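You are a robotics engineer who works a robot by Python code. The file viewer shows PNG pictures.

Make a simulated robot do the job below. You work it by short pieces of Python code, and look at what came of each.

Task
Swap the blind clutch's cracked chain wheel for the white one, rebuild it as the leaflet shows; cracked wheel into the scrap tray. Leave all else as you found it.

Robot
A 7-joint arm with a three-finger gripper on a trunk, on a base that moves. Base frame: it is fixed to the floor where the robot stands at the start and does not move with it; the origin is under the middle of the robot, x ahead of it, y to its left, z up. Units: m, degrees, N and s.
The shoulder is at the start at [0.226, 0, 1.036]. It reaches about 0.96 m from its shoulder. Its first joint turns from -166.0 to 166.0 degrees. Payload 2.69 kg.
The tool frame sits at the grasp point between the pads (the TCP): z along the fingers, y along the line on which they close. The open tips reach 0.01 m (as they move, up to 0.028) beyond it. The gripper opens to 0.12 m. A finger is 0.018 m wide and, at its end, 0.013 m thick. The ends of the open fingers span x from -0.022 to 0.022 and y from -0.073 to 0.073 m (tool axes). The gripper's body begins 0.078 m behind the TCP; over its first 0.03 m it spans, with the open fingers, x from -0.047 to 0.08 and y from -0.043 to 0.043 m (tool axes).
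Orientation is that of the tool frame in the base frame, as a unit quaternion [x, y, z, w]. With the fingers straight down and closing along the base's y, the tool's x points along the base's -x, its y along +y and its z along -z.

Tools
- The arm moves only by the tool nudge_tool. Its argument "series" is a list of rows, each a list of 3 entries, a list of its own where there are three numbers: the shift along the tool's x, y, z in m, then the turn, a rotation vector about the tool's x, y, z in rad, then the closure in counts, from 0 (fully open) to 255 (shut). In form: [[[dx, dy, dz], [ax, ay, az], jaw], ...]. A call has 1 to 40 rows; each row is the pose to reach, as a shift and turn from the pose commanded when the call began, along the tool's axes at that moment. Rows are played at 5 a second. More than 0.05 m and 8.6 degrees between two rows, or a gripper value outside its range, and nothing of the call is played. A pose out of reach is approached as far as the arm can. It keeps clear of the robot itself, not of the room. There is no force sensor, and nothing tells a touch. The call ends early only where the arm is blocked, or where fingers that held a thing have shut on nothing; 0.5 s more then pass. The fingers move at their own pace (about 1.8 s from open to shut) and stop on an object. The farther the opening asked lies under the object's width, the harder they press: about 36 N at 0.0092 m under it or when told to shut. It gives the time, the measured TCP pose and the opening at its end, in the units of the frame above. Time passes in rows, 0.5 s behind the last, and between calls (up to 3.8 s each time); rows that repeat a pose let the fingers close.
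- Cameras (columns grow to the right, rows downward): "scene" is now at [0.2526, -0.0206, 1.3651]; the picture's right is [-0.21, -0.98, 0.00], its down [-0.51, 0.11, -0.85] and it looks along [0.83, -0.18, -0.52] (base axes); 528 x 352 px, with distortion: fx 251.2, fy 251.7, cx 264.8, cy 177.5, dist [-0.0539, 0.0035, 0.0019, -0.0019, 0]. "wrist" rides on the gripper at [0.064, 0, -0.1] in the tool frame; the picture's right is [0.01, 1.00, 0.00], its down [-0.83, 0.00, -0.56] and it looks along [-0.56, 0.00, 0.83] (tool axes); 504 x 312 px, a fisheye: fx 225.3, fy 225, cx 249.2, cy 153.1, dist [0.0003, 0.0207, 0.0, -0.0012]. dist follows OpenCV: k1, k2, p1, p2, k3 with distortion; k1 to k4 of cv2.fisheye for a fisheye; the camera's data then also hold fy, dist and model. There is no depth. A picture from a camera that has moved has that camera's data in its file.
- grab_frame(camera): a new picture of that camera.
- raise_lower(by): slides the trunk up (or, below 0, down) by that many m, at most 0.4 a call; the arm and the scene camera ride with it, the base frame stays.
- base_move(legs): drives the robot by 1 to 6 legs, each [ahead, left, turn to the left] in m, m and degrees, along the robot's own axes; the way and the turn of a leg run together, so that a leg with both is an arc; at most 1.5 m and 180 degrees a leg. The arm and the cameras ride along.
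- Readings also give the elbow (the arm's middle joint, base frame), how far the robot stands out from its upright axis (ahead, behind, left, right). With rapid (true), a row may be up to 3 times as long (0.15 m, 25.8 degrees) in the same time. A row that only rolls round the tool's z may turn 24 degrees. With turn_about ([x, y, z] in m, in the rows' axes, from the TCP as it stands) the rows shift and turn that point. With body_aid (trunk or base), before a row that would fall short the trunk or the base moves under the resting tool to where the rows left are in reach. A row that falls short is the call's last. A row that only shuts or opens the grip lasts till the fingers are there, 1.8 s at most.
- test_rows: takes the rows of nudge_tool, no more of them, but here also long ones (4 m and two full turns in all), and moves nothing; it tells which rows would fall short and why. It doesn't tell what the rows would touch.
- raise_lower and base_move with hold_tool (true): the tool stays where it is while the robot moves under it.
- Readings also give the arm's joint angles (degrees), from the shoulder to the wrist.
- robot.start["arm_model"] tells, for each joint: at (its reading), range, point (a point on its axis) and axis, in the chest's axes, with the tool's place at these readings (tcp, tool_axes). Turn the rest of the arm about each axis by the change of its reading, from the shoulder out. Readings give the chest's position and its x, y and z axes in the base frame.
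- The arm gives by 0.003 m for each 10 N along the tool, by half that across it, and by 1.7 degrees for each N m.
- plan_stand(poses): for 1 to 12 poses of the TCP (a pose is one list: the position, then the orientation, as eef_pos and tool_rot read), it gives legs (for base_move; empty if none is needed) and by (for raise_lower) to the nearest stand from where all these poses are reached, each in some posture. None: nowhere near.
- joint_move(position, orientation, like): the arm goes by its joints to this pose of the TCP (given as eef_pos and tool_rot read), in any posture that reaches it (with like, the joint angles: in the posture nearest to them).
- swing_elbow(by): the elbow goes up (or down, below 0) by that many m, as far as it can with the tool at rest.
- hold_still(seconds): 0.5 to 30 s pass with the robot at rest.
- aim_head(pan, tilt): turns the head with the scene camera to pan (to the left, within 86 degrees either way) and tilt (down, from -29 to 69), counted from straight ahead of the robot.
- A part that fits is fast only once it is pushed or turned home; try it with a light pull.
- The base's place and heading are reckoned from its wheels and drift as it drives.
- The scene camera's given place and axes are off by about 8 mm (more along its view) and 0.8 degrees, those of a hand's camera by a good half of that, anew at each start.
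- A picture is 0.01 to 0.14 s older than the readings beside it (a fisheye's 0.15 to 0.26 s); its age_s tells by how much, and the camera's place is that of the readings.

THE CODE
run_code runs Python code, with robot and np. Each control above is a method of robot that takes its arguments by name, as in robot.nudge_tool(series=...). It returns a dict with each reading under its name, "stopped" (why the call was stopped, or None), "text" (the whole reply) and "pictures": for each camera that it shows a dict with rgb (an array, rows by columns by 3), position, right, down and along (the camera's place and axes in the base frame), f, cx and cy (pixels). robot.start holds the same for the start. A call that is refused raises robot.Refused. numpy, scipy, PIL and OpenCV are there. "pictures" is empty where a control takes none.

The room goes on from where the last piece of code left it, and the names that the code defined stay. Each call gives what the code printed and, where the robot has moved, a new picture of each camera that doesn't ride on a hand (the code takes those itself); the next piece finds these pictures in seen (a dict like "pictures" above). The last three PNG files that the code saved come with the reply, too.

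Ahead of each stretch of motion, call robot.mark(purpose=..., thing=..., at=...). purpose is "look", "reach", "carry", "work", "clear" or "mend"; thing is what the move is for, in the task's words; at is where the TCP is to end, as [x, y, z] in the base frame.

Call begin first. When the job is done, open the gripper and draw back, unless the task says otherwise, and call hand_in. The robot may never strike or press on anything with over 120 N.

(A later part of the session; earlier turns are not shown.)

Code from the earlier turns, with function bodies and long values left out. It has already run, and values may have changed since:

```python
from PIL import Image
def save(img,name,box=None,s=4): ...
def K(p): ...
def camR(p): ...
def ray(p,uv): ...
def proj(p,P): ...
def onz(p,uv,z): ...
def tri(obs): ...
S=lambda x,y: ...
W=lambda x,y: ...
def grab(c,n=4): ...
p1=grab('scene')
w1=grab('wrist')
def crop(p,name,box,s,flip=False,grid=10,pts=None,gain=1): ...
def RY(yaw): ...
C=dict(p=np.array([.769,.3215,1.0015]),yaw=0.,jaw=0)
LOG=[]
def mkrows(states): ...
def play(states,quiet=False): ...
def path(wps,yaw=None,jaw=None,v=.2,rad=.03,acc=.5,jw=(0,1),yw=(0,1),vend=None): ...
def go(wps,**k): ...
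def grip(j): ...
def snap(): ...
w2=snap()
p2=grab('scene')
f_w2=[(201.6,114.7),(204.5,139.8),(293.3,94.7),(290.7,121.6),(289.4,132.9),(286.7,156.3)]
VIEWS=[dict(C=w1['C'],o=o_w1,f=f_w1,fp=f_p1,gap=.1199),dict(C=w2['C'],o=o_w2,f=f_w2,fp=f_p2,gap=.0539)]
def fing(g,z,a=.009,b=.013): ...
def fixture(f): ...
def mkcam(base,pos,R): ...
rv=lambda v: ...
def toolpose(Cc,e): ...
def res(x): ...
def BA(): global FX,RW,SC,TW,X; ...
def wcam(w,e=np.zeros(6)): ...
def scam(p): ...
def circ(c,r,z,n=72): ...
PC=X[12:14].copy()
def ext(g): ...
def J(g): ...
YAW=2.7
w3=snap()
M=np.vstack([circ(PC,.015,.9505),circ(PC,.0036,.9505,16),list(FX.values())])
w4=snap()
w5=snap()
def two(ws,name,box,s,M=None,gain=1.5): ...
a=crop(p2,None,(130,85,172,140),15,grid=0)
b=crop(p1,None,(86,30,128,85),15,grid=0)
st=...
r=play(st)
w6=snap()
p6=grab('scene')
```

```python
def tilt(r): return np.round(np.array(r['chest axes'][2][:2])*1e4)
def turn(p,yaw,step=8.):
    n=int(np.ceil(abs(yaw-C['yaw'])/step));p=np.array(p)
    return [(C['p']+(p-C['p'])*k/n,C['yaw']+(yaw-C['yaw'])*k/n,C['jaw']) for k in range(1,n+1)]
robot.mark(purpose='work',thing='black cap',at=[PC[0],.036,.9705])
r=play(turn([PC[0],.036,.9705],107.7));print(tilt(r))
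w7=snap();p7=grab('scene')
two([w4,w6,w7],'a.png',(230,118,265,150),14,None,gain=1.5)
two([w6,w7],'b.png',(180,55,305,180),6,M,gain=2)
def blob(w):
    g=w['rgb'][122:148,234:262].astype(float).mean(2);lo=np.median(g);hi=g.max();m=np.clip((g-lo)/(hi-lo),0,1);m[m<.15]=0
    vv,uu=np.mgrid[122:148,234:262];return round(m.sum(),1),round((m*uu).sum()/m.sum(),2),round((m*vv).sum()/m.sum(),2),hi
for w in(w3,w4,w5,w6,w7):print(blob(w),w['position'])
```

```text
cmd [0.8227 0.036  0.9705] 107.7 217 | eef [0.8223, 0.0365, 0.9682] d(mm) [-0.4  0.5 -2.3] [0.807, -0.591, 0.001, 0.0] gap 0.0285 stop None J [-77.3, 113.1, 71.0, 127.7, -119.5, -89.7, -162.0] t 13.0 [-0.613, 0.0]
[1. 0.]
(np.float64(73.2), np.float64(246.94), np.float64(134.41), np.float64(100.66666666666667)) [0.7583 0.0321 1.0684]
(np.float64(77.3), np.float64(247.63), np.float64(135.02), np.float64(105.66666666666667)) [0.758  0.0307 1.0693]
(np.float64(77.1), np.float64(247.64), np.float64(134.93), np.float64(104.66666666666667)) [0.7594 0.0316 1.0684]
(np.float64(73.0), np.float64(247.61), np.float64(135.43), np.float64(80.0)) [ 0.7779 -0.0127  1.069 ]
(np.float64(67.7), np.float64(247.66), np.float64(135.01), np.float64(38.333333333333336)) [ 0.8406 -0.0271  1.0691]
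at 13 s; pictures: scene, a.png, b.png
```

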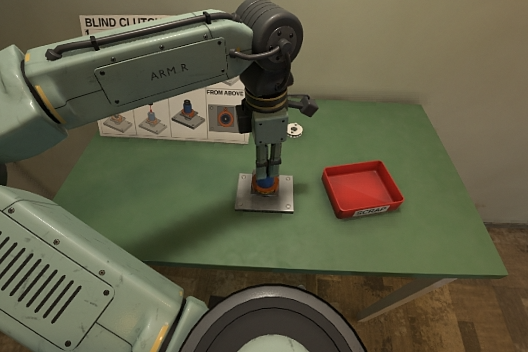

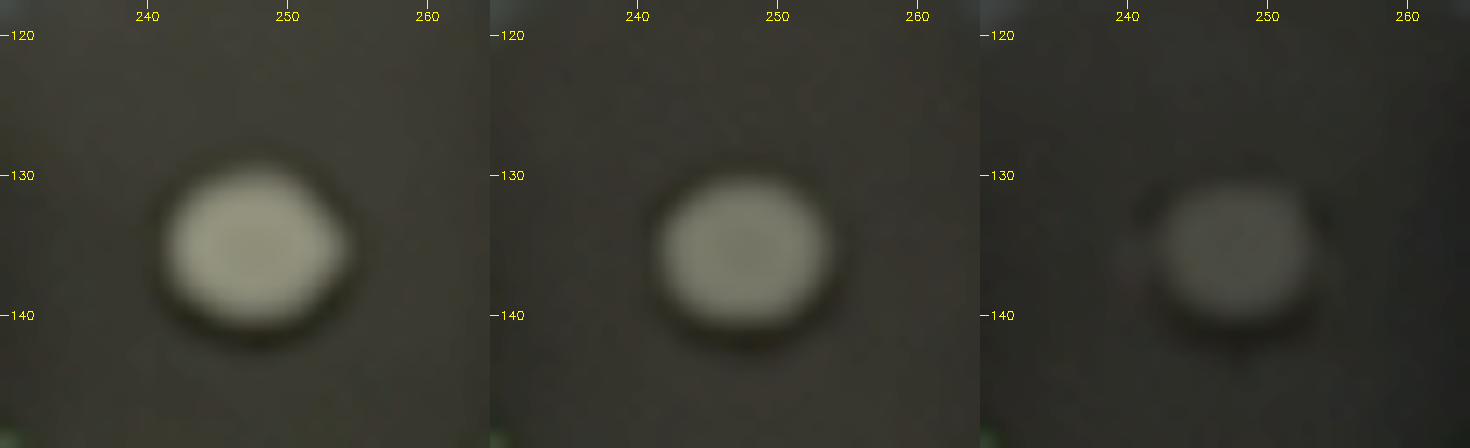

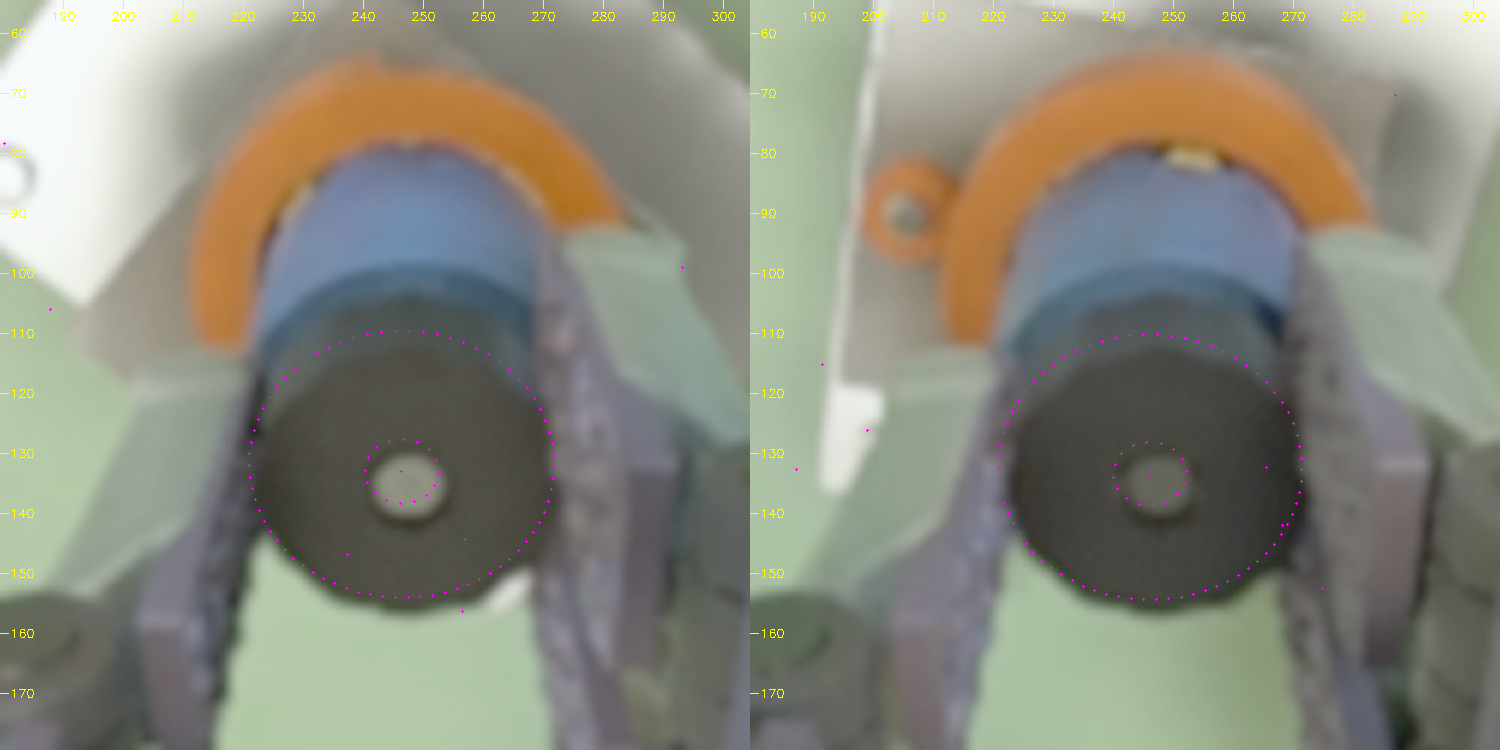

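```python
def roll(yaw,step=22.):
    d=yaw-C['yaw'];n=int(np.ceil(abs(d)/step))+1
    wts=np.ones(n);wts[0]=wts[-1]=.5;f=np.cumsum(wts)/wts.sum()
    return [(C['p'].copy(),C['yaw']+d*k,C['jaw']) for k in f]
PN=np.array([.8227,.0361])
robot.mark(purpose='reach',thing='black cap',at=[*PN,.9685])
play([(np.array([*PN,.9685]),C['yaw'],J(.042))])
w8=snap()
st=roll(-222.3);print(robot.test_rows(series=mkrows(st))['text'])
r=play(st);print(tilt(r))
w9=snap()
two([w8,w9],'a.png',(175,45,320,180),5,M,gain=2)
for w in(w8,w9):print(blob(w),proj(wcam(w),[*PN,.9505]))
```

```text
cmd [0.8227 0.0361 0.9685] 107.7 166 | eef [0.8231, 0.0364, 0.9685] d(mm) [0.4 0.3 0. ] [0.807, -0.591, 0.001, 0.0] gap 0.0422 stop None J [-77.2, 113.1, 71.1, 127.8, -119.4, -89.6, -162.1] t 13.7 [-0.613, 0.0]
every row is in reach
cmd [0.8227 0.0361 0.9685] -222.3 166 | eef [0.8219, 0.0361, 0.969] d(mm) [-0.8  0.   0.5] [0.932, -0.363, -0.001, 0.0] gap 0.0422 stop None J [-70.9, 98.5, 64.9, 127.4, -112.7, -104.1, 161.1] t 17.3 [-0.613, 0.0]
[1. 1.]
(np.float64(59.9), np.float64(248.06), np.float64(136.34), np.float64(50.333333333333336)) [[246.4684 134.3442]]
(np.float64(70.0), np.float64(247.72), np.float64(137.93), np.float64(51.666666666666664)) [[246.4684 134.3442]]
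at 17 s; pictures: scene, a.png
```

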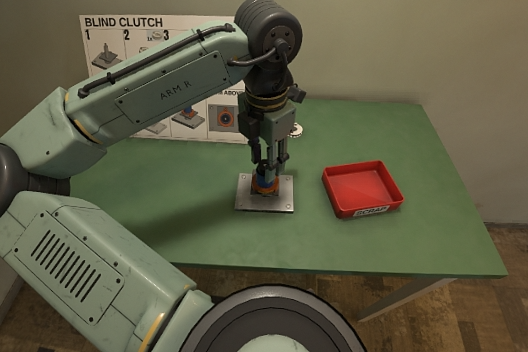

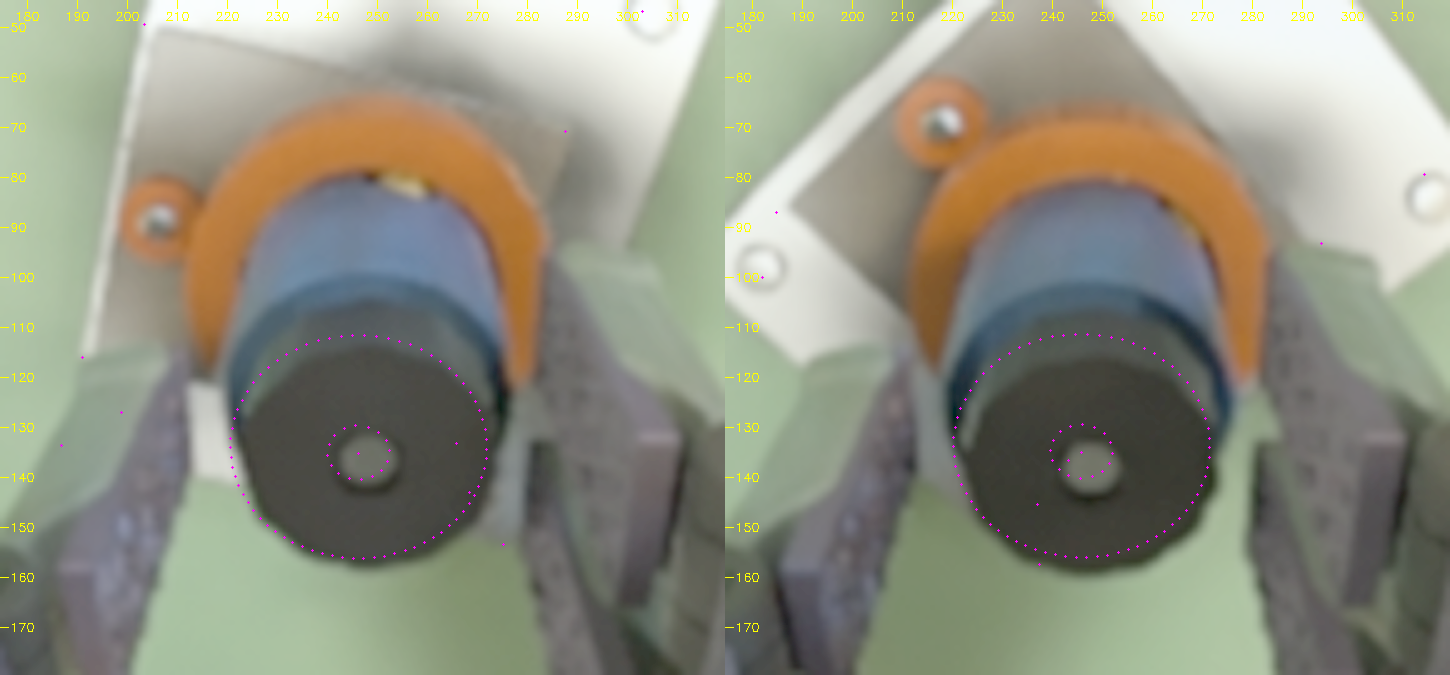

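```python
FM=np.array(list(FX.values()))
crop(w3,'a.png',(165,25,330,150),9,gain=1.2,pts=proj(wcam(w3),FM))
crop(w8,'b.png',(165,5,330,170),8,gain=1.2,pts=proj(wcam(w8),FM))
crop(w9,'c.png',(160,0,340,160),8,gain=1.2,pts=proj(wcam(w9),FM))
for w in(w3,w8,w9): print({k:tuple(np.round(proj(wcam(w),v)[0],1).tolist()) for k,v in FX.items()})
```

```text
{'tip': (246.5, 135.2), 'pFL': (319.1, 38.9), 'pFR': (175.5, 38.8), 'pBL': (307.8, 133.8), 'pBR': (186.7, 133.6), 'sFL': (306.1, 50.5), 'sFR': (188.4, 50.4), 'sBL': (298.7, 124.2), 'sBR': (195.8, 124.1), 'bFL': (285.0, 66.5), 'bFR': (209.1, 66.4), 'bBL': (279.6, 140.5), 'bBR': (214.6, 140.4)}
{'tip': (246.2, 135.1), 'pFL': (275.1, 153.5), 'pFR': (318.7, 39.3), 'pBL': (186.8, 133.6), 'pBR': (210.8, 8.5), 'sFL': (268.4, 143.0), 'sFR': (303.0, 46.9), 'sBL': (198.8, 127.1), 'sBR': (220.7, 23.8), 'bFL': (265.7, 133.3), 'bFR': (287.5, 70.9), 'bBL': (191.1, 116.1), 'bBR': (203.4, 49.4)}
{'tip': (245.8, 134.9), 'pFL': (237.4, 157.4), 'pFR': (330.1, 80.3), 'pBL': (166.8, 100.2), 'pBR': (259.4, 1.3), 'sFL': (236.9, 145.4), 'sFR': (314.3, 79.4), 'sBL': (181.9, 99.9), 'sBR': (259.3, 19.6), 'bFL': (243.3, 136.7), 'bFR': (293.7, 93.2), 'bBL': (184.8, 86.9), 'bBR': (234.4, 33.6)}
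at 17 s; pictures: a.png, b.png, c.png
```

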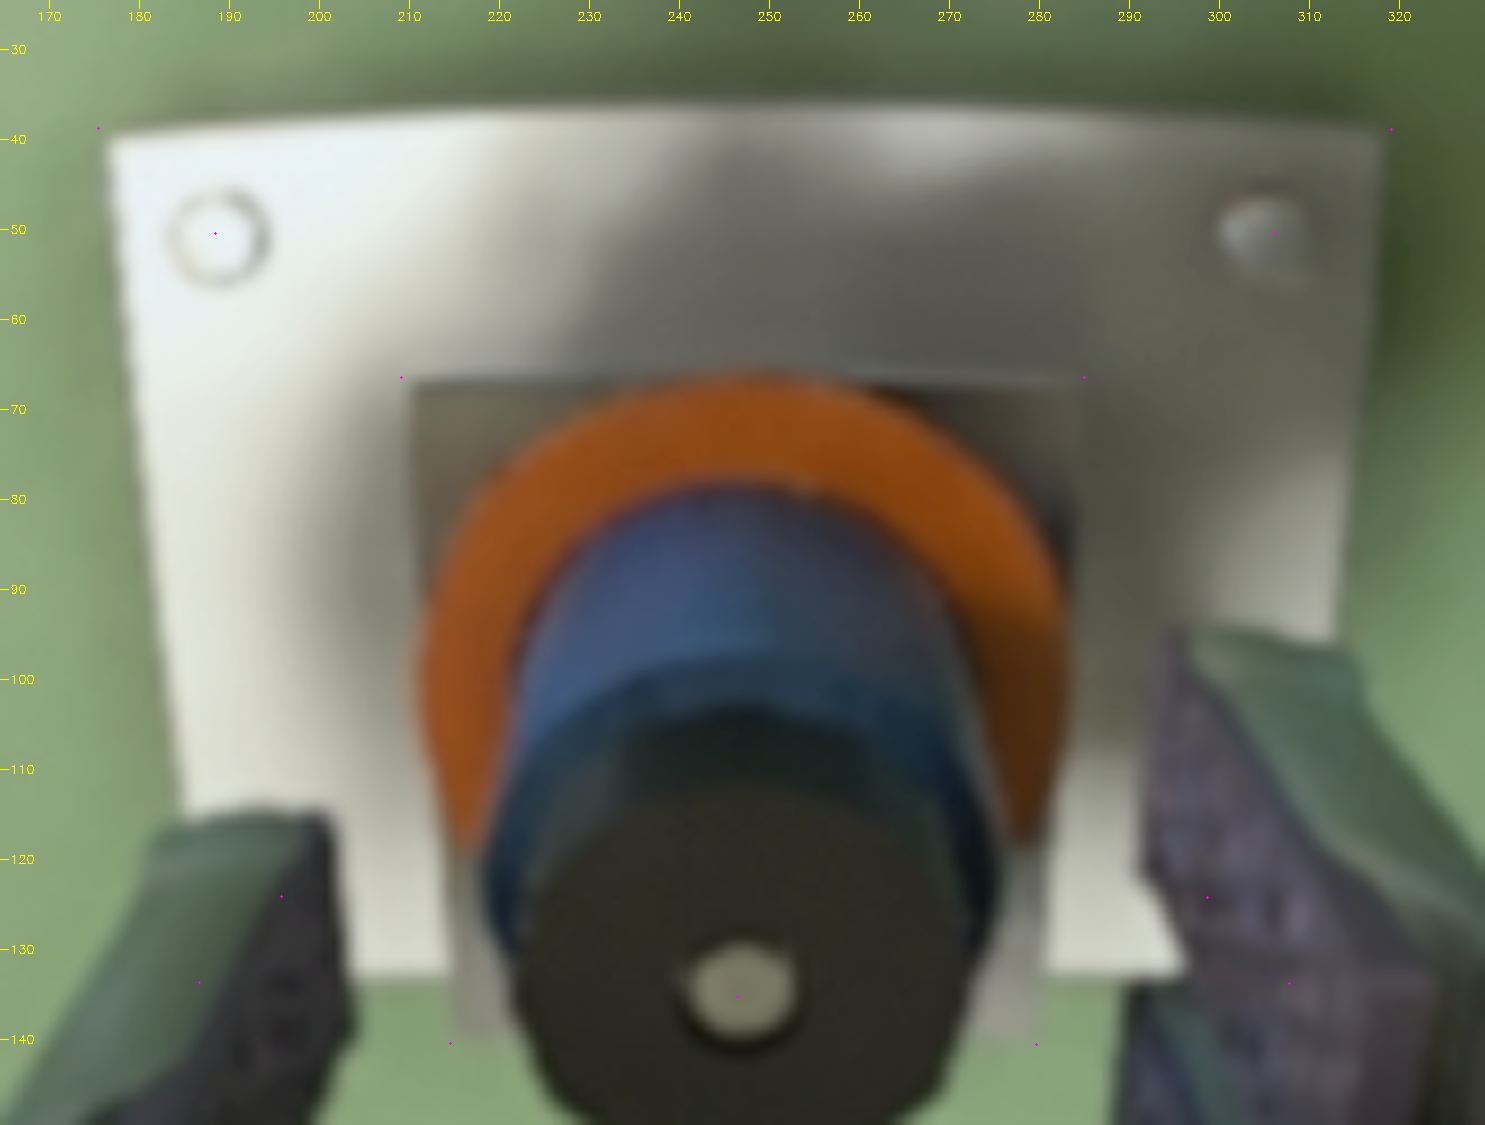

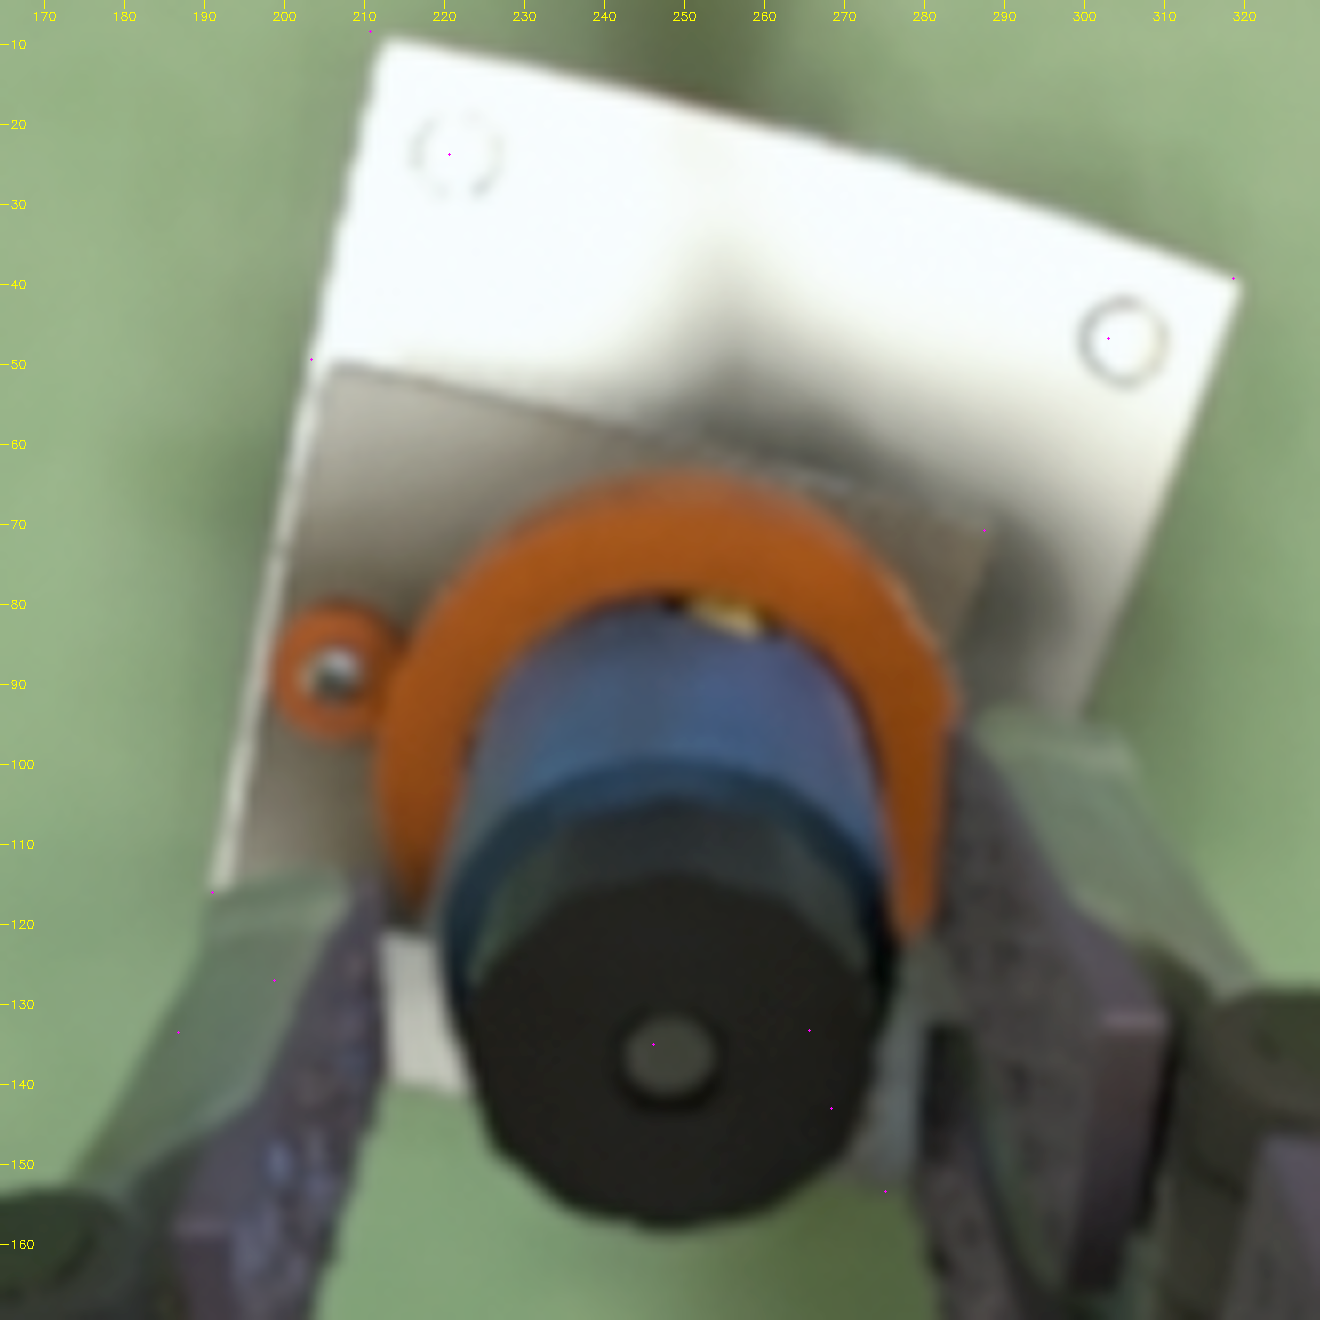

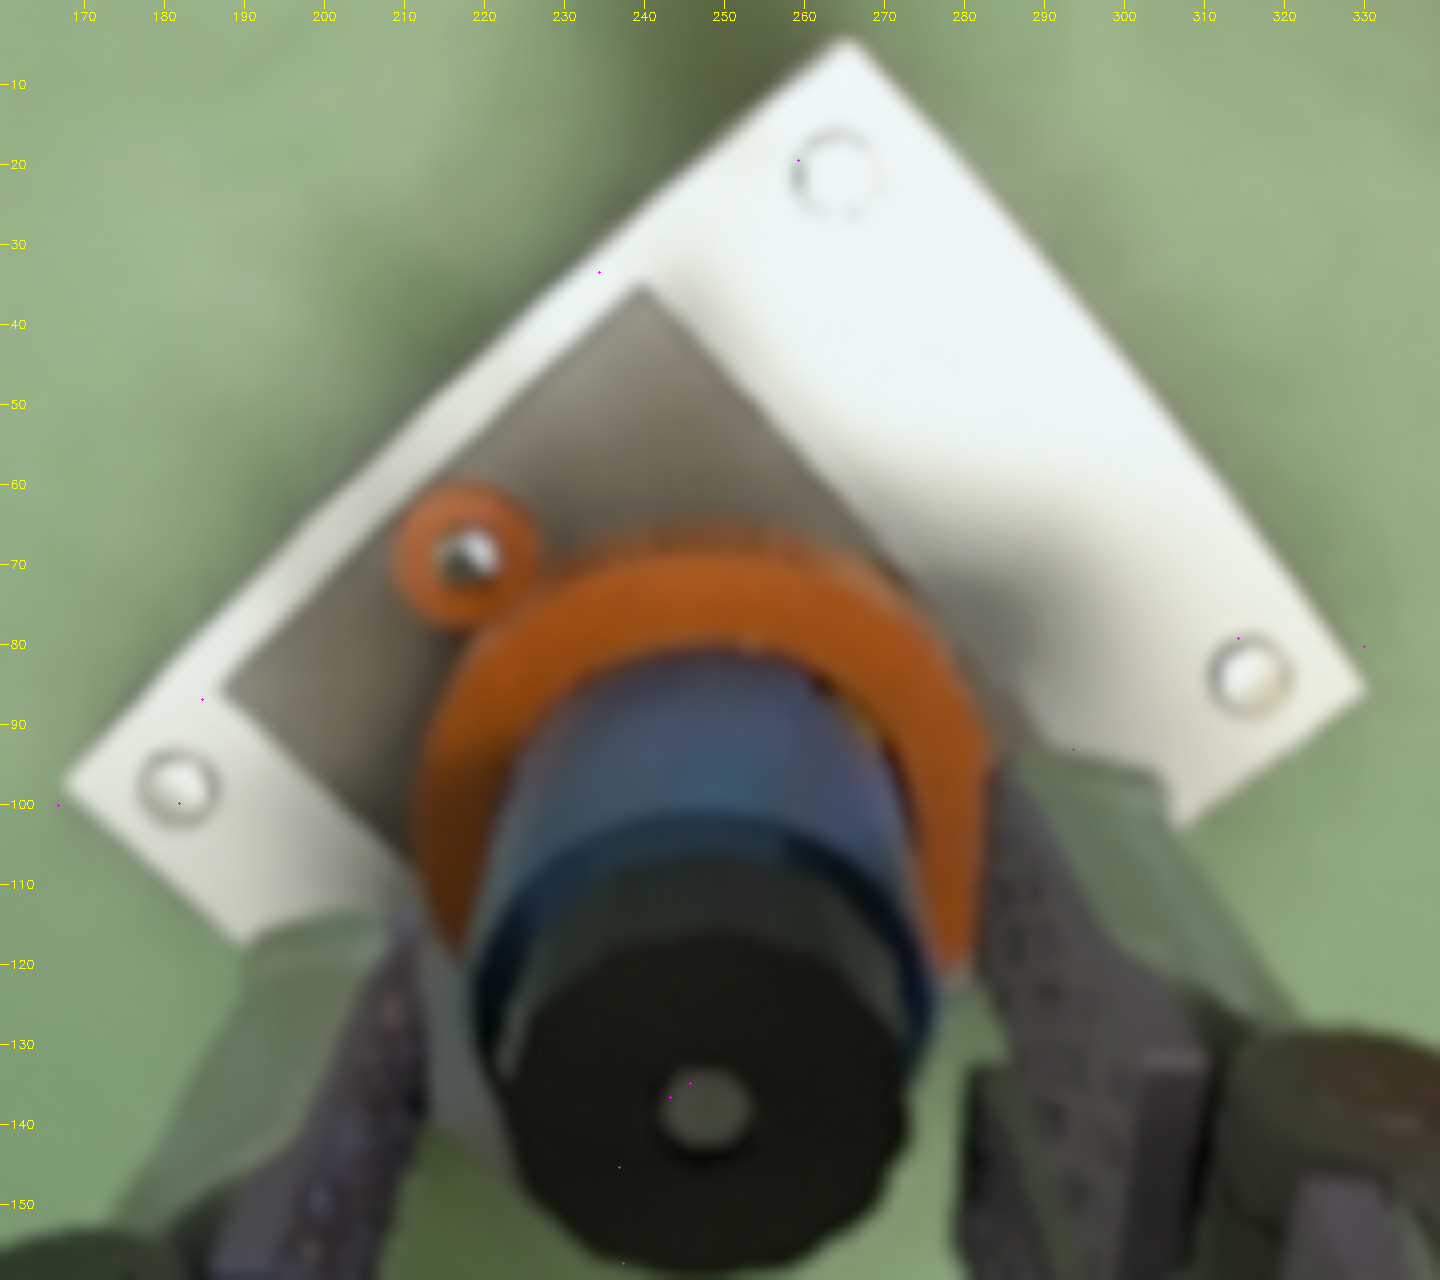

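```python
w9b=snap()
print(np.abs(w9b['rgb'].astype(float)-w9['rgb']).max(),w9b['age_s'],w9b['position'],w9['position'])
print(blob(w9b))
print(robot.grab_frame(camera='wrist')['taken'])
crop(w9b,'c.png',(160,0,340,160),8,gain=1.2,pts=proj(wcam(w9),FM));
```

```text
6.0 0.207 [ 0.8699 -0.0089  1.0685] [ 0.8699 -0.0089  1.0685]
(np.float64(69.2), np.float64(247.72), np.float64(137.91), np.float64(52.666666666666664))
at 17 s; pictures: c.png
```

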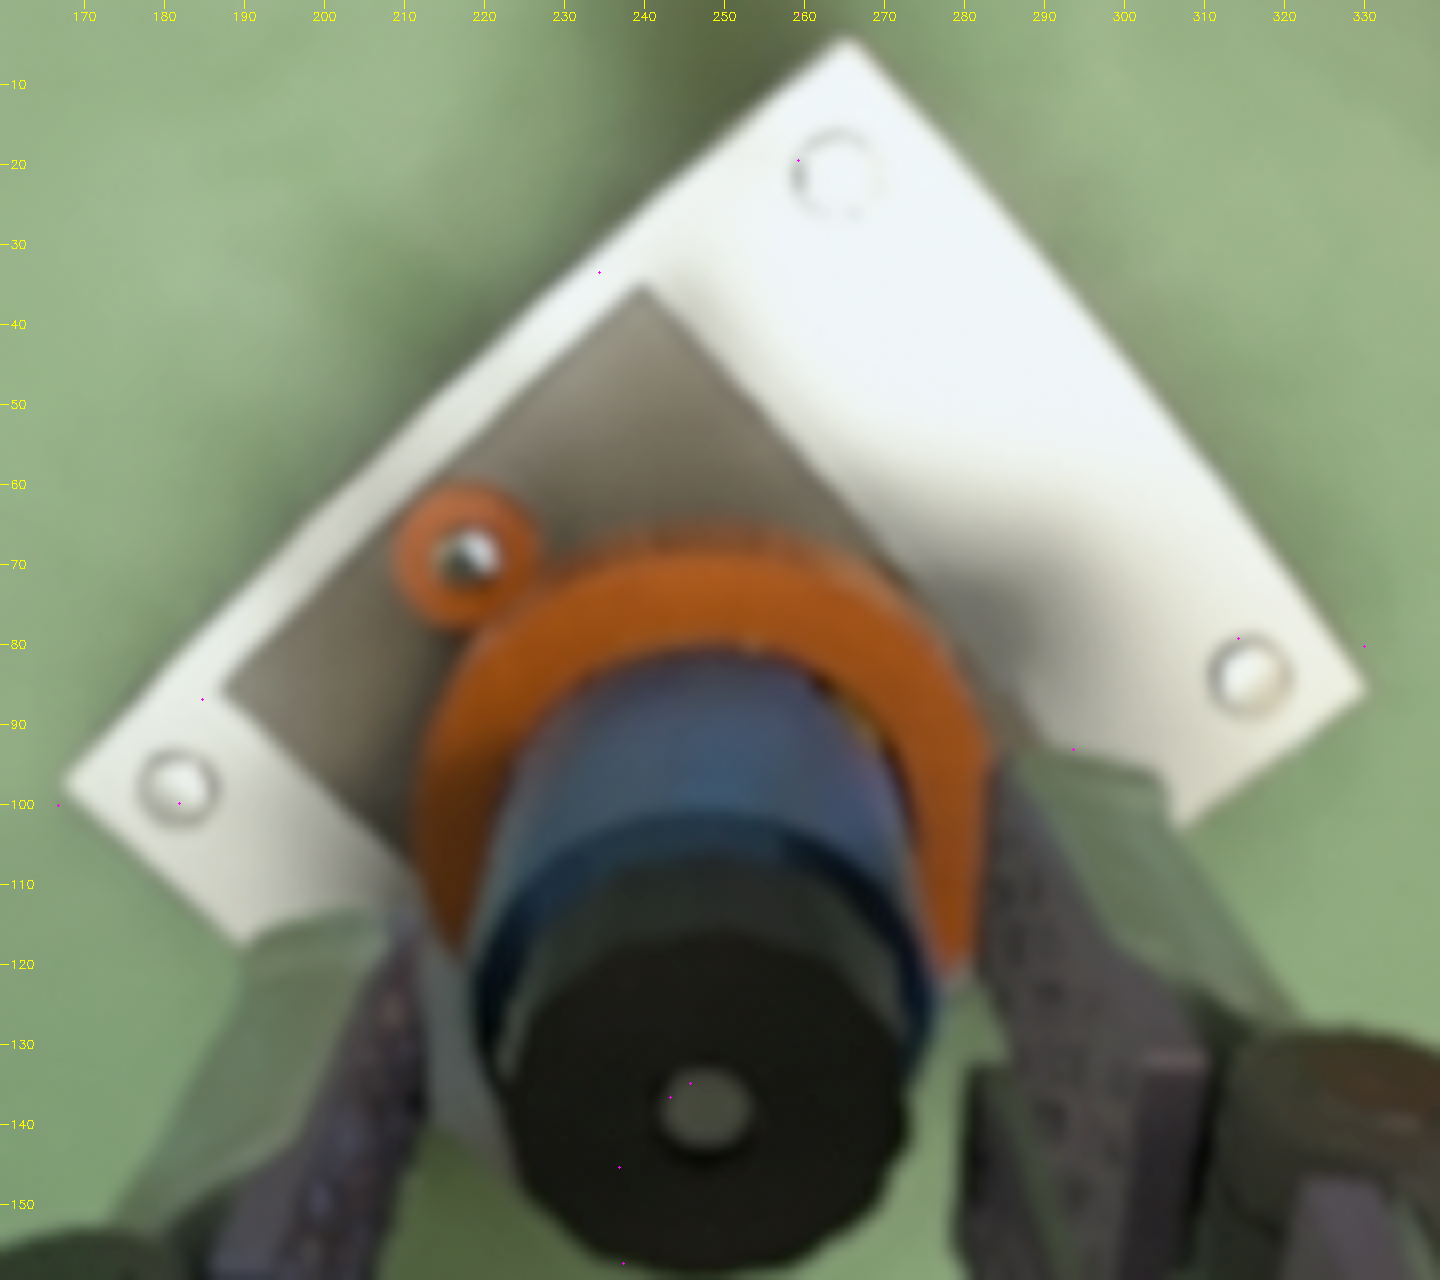

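```python
VIEWS[2:]=[dict(C=w3['C'],gap=.0539,f=f_w2,fp=[(278.4,172.2),None,(250.2,176),None,None,None],o=dict(tip=(246.94,134.3),pFL=(318.5,39.2),pFR=(176.2,39.8),sFL=(305.3,51),sFR=(188.8,51),bFL=(284.8,67.3),bFR=(210,66.6),bBL=(279.8,140.2),bBR=(214.8,140.2))),
dict(C=w8['C'],gap=.0422,o=dict(tip=(248.06,135.8),pFR=(319.8,40.2),pBR=(212.2,9),sFR=(305,47.2),sBR=(221.5,24),bFR=(289,71),bBR=(205.8,49.6))),
dict(C=dict(w9['C'],yaw=-222.3+2.7),gap=.0422,o=dict(tip=(247.72,137.5),pFR=(330.6,85.6),pBL=(167,97.3),pBR=(265.3,3.4),sFR=(315.8,84),sBL=(181.7,98),sBR=(264.2,21.3),bBL=(187,85.7),bBR=(239.7,34.7)))]
BA()
```

```text
rms 0.551842538020581 max 1.7015437866550087
wrist [ 0.0001  0.0009  0.0032 -0.0042 -0.0039 -0.0008] [0.0003 0.0003 0.0007 0.0018 0.0026 0.0018]
scene [ 0.0046  0.0012  0.0027 -0.0077  0.0096  0.0107]
fix [0.8219 0.0366 0.0469 0.8589 0.0495 0.0643 0.0379 0.0529 0.8603 0.8827
 0.0262 0.0436 0.0307 0.951 ] 
sd [0.0004 0.0004 0.0023 0.001  0.0002 0.0002 0.0002 0.0002 0.001  0.001
 0.0002 0.0002 0.0001 0.0009]
[[ 0.0002 -0.0004  0.      0.0009 -0.0008 -0.001   0.0099]
 [-0.0006  0.     -0.0003 -0.0014  0.0009  0.0011  0.0269]
 [-0.0007 -0.0002  0.001   0.001   0.0042 -0.0014  0.027 ]
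 [ 0.0003  0.0003 -0.0002  0.0011 -0.001  -0.0003  0.027 ]
 [ 0.0007  0.0002 -0.0006  0.0015  0.0011  0.0019  0.027 ]]
at 17 s; pictures: none, as the robot has not moved
```

```python
PN=np.array([.8221,.0363]);PC=X[12:14].copy()
robot.mark(purpose='work',thing='black cap',at=[*PN,.9725])
r=play([(np.array([*PN,.9685]),C['yaw'],J(.018))]);print(tilt(r))
w10=snap()
st=roll(107.7,20)
st=[(np.array([*PN,.9725]),C['yaw']+5,C['jaw'])]+[(np.array([*PN,.9725]),y,j) for _,y,j in st]
r=play(st);print(tilt(r))
w11=snap()
M=np.vstack([circ(PC,.015,.951),circ(PC,.0036,.951,16),list(FX.values())])
two([w10,w11],'a.png',(175,35,320,180),5,M,gain=2)
for w in(w10,w11):print(blob(w),w['position'])
```

```text
cmd [0.8221 0.0363 0.9685] -222.3 217 | eef [0.8216, 0.0356, 0.9689] d(mm) [-0.5 -0.7  0.4] [0.932, -0.362, -0.001, 0.001] gap 0.028 stop None J [-70.9, 98.5, 64.9, 127.4, -112.7, -104.1, 161.0] t 18.3 [-0.613, 0.0]
[-1. -1.]
cmd [0.8221 0.0363 0.9725] 107.7 217 | eef [0.8219, 0.0348, 0.9702] d(mm) [-0.2 -1.5 -2.3] [0.807, -0.59, 0.001, 0.002] gap 0.028 stop None J [-77.4, 113.8, 71.0, 127.6, -120.2, -89.3, -161.9] t 22.6 [-0.613, 0.0]
[ 5. -1.]
(np.float64(74.4), np.float64(247.31), np.float64(136.68), np.float64(49.333333333333336)) [ 0.8697 -0.0093  1.0684]
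(np.float64(45.8), np.float64(246.88), np.float64(135.53), np.float64(33.333333333333336)) [ 0.8418 -0.0281  1.0711]
at 23 s; pictures: scene, a.png
```

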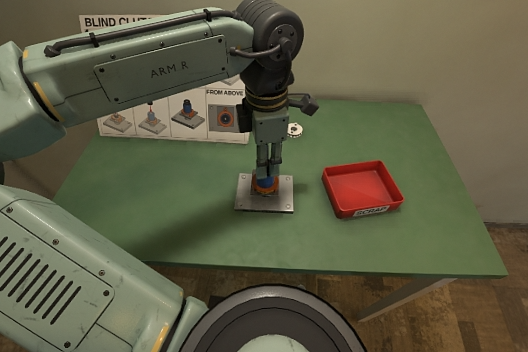

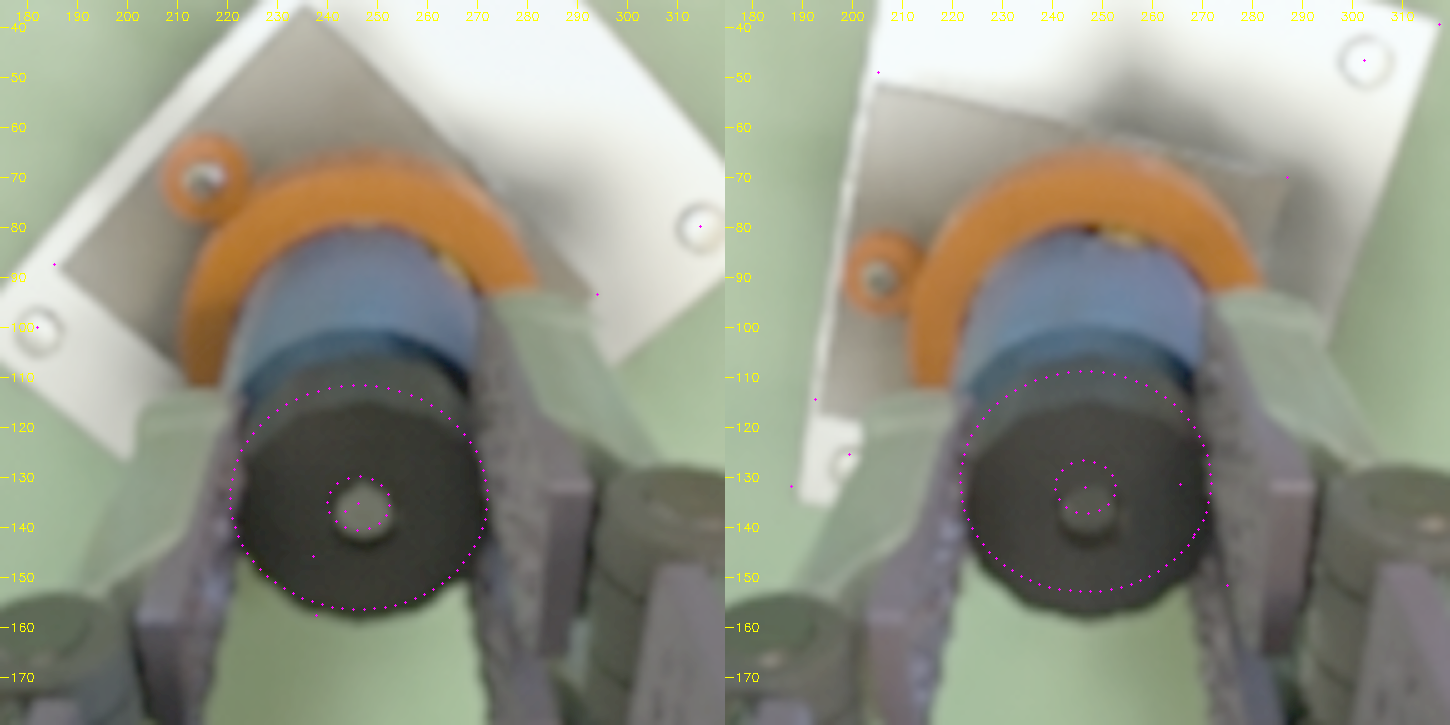

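```python
def unscrew(z0,z1):
    robot.mark(purpose='reach',thing='black cap',at=[*PN,z0])
    play([(np.array([*PN,z0]),C['yaw'],J(.042))])
    st=roll(-222.3);st.append((st[-1][0],st[-1][1],J(.018)))
    r=play(st);print(tilt(r));wa=snap()
    robot.mark(purpose='work',thing='black cap',at=[*PN,z1])
    st=roll(107.7,20)
    st=[(np.array([*PN,z1]),C['yaw']+5,C['jaw'])]+[(np.array([*PN,z1]),y,j) for _,y,j in st]
    r=play(st);print(tilt(r));wb=snap()
    two([wa,wb],'a.png',(175,35,320,180),5,M,gain=2)
    for w in(wa,wb):print(blob(w),w['position'])
    return wa,wb
w12,w13=unscrew(.970,.975)
```

```text
cmd [0.8221 0.0363 0.97  ] 107.7 166 | eef [0.8227, 0.0351, 0.9704] d(mm) [ 0.6 -1.2  0.4] [0.808, -0.589, 0.001, 0.002] gap 0.0417 stop None J [-77.5, 113.8, 71.0, 127.4, -120.2, -89.4, -161.7] t 23.3 [-0.613, 0.0]
cmd [0.8221 0.0363 0.97  ] -222.3 217 | eef [0.8221, 0.0351, 0.9703] d(mm) [ 0.  -1.2  0.3] [0.932, -0.363, 0.0, 0.002] gap 0.0287 stop None J [-71.0, 98.4, 64.7, 127.5, -112.9, -104.1, 161.2] t 27.8 [-0.613, 0.0]
[-1. -2.]
cmd [0.8221 0.0363 0.975 ] 107.7 217 | eef [0.8214, 0.0345, 0.9712] d(mm) [-0.7 -1.8 -3.8] [0.808, -0.59, 0.001, 0.0] gap 0.0278 stop None J [-77.3, 112.8, 70.3, 127.7, -119.7, -90.5, -162.4] t 32.0 [-0.613, 0.0]
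[6. 1.]
(np.float64(76.0), np.float64(245.42), np.float64(133.36), np.float64(29.666666666666668)) [ 0.8688 -0.0085  1.0704]
(np.float64(110.2), np.float64(244.1), np.float64(129.17), np.float64(20.666666666666668)) [ 0.8403 -0.025   1.0718]
at 32 s; pictures: scene, a.png
```

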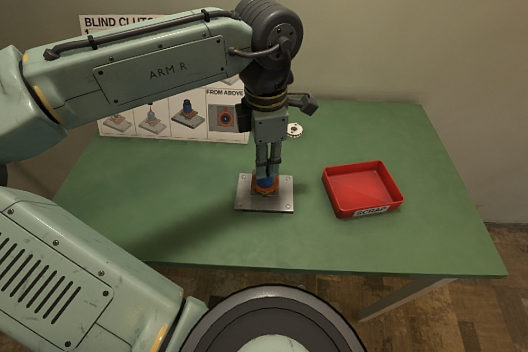

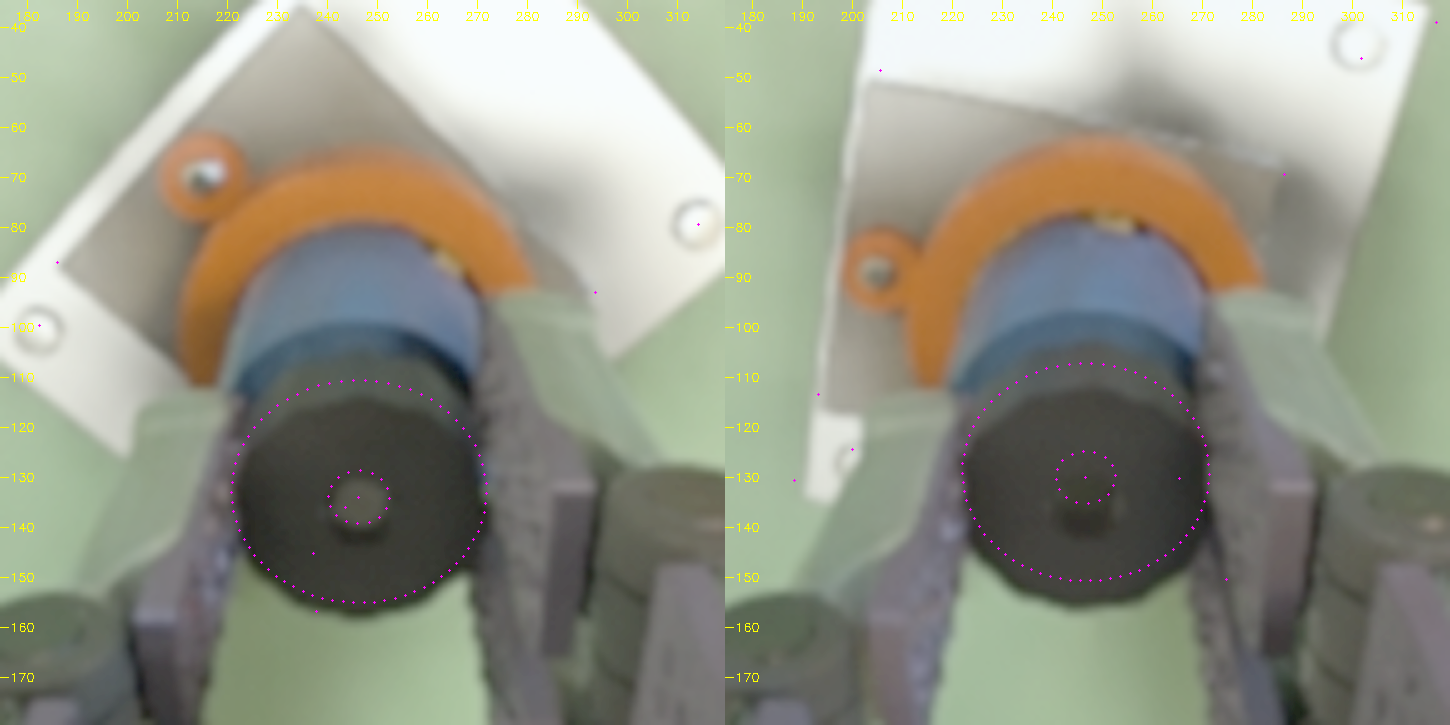

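```python
w14,w15=unscrew(.9712,.976)
```

```text
cmd [0.8221 0.0363 0.9712] 107.7 166 | eef [0.8216, 0.0341, 0.9702] d(mm) [-0.5 -2.2 -1. ] [0.809, -0.588, 0.001, 0.0] gap 0.0419 stop None J [-77.1, 112.8, 70.5, 127.6, -119.6, -90.2, -162.6] t 32.8 [-0.613, 0.0]
cmd [0.8221 0.0363 0.9712] -222.3 217 | eef [0.8221, 0.036, 0.9718] d(mm) [ 0.  -0.3  0.6] [0.933, -0.36, 0.0, -0.001] gap 0.0286 stop None J [-71.9, 100.7, 65.6, 127.4, -113.8, -102.2, 161.8] t 37.3 [-0.613, 0.0]
[ 0. -1.]
cmd [0.8221 0.0363 0.976 ] 107.7 217 | eef [0.8215, 0.0348, 0.9737] d(mm) [-0.6 -1.5 -2.3] [0.808, -0.589, 0.001, 0.0] gap 0.0286 stop None J [-77.5, 113.8, 70.5, 127.4, -120.3, -89.7, -162.0] t 41.6 [-0.613, 0.0]
[7. 1.]
(np.float64(72.6), np.float64(245.47), np.float64(130.86), np.float64(21.0)) [ 0.8685 -0.0082  1.0713]
(np.float64(116.8), np.float64(243.55), np.float64(130.0), np.float64(21.0)) [ 0.8413 -0.0269  1.0737]
at 42 s; pictures: scene, a.png
```

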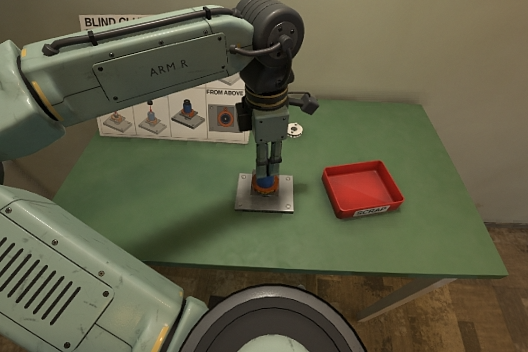

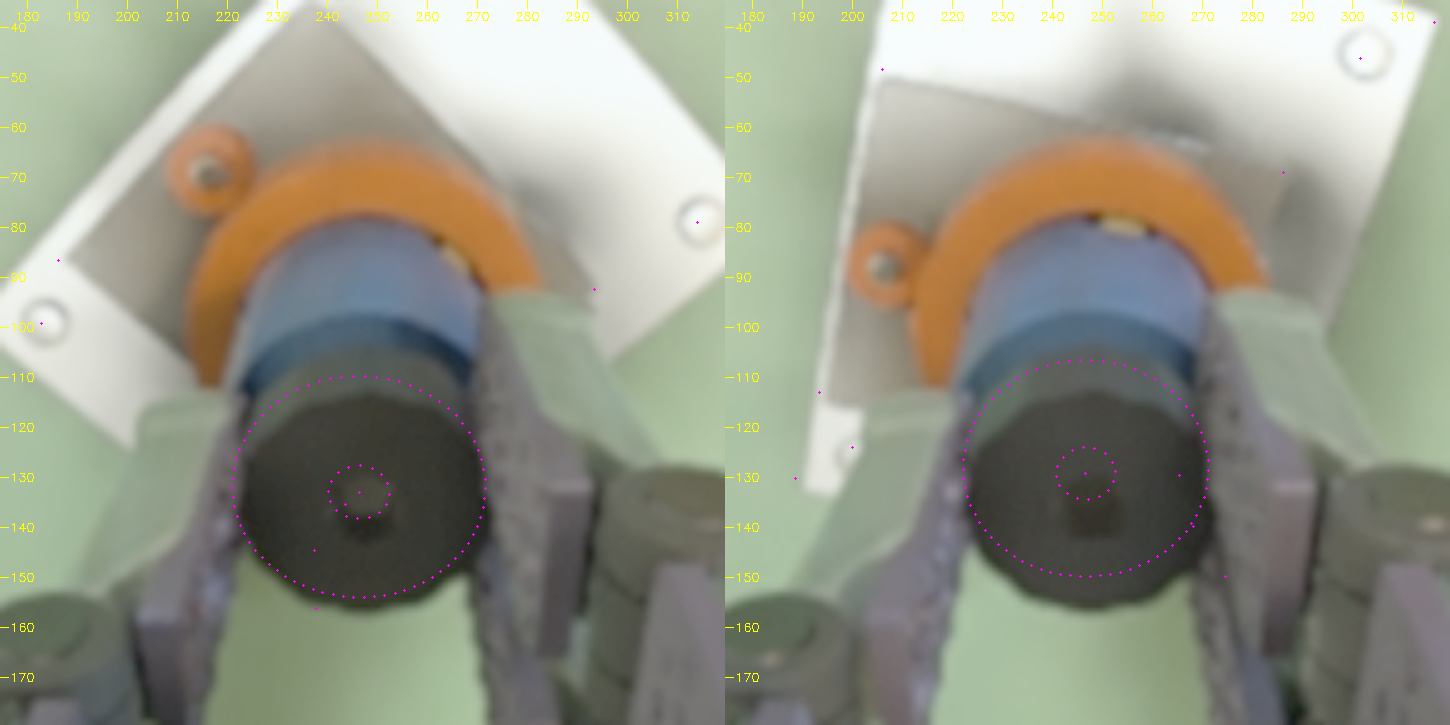

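```python
w16,w17=unscrew(.9727,.978)
```

```text
cmd [0.8221 0.0363 0.9727] 107.7 166 | eef [0.822, 0.035, 0.9735] d(mm) [-0.1 -1.3  0.8] [0.808, -0.589, 0.0, -0.001] gap 0.042 stop None J [-77.5, 113.8, 70.5, 127.6, -120.3, -89.7, -162.1] t 42.3 [-0.613, 0.0]
cmd [0.8221 0.0363 0.9727] -222.3 217 | eef [0.8228, 0.0353, 0.9731] d(mm) [ 0.7 -1.   0.4] [0.932, -0.361, 0.0, 0.001] gap 0.028 stop None J [-70.5, 97.8, 63.9, 127.3, -112.8, -105.2, 160.6] t 46.8 [-0.613, 0.0]
[-1. -1.]
cmd [0.8221 0.0363 0.978 ] 107.7 217 | eef [0.8226, 0.0347, 0.974] d(mm) [ 0.5 -1.6 -4. ] [0.808, -0.59, 0.003, 0.002] gap 0.028 stop None J [-76.6, 111.4, 69.5, 127.2, -119.4, -92.0, -162.9] t 51.1 [-0.613, 0.0]
[ 7. -4.]
(np.float64(96.0), np.float64(242.98), np.float64(129.48), np.float64(17.333333333333332)) [ 0.8695 -0.0085  1.0732]
(np.float64(121.6), np.float64(243.42), np.float64(129.52), np.float64(20.666666666666668)) [ 0.8408 -0.0277  1.0746]
at 51 s; pictures: scene, a.png
```

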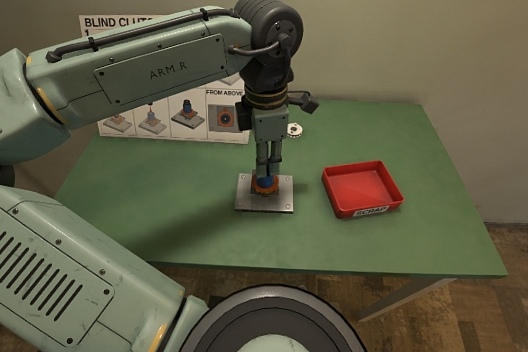

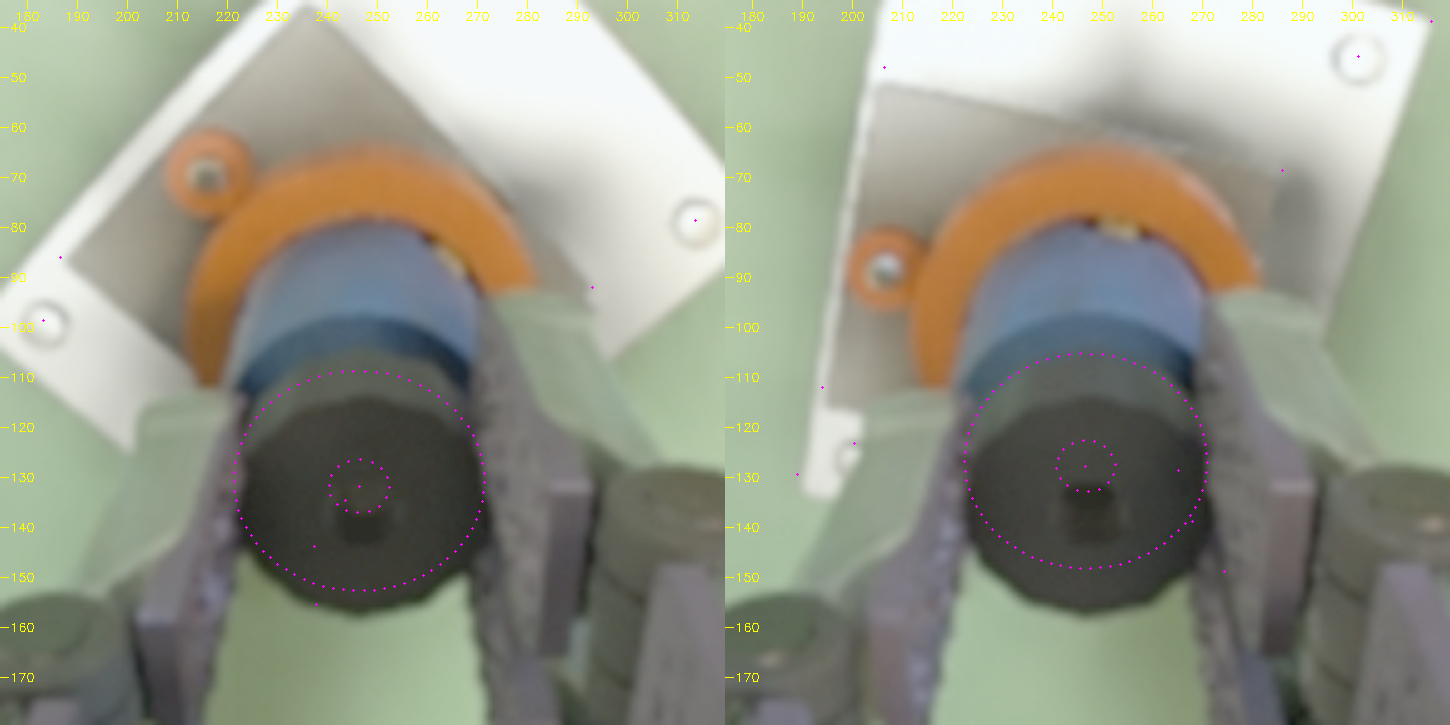

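```python
w18,w19=unscrew(.974,.979)
```

```text
cmd [0.8221 0.0363 0.974 ] 107.7 166 | eef [0.8233, 0.0367, 0.9754] d(mm) [1.2 0.4 1.4] [0.808, -0.589, -0.001, 0.0] gap 0.0418 stop None J [-76.4, 111.8, 69.6, 127.0, -119.3, -92.2, -163.0] t 51.8 [-0.613, 0.0]
cmd [0.8221 0.0363 0.974 ] -222.3 217 | eef [0.8221, 0.0357, 0.9742] d(mm) [ 0.  -0.6  0.2] [0.933, -0.36, -0.001, 0.0] gap 0.028 stop None J [-70.9, 98.6, 64.2, 127.3, -113.3, -104.6, 160.7] t 56.3 [-0.613, 0.0]
[-1. -1.]
cmd [0.8221 0.0363 0.979 ] 107.7 217 | eef [0.8219, 0.0366, 0.9791] d(mm) [-0.2  0.3  0.1] [0.808, -0.589, -0.001, 0.001] gap 0.028 stop None J [-77.1, 113.4, 69.7, 126.7, -120.7, -91.1, -162.1] t 60.5 [-0.613, 0.0]
[-2. -2.]
(np.float64(86.7), np.float64(242.65), np.float64(128.09), np.float64(16.333333333333332)) [ 0.8687 -0.0085  1.0749]
(np.float64(152.2), np.float64(243.07), np.float64(130.34), np.float64(19.333333333333332)) [ 0.8415 -0.0266  1.0795]
at 61 s; pictures: scene, a.png
```

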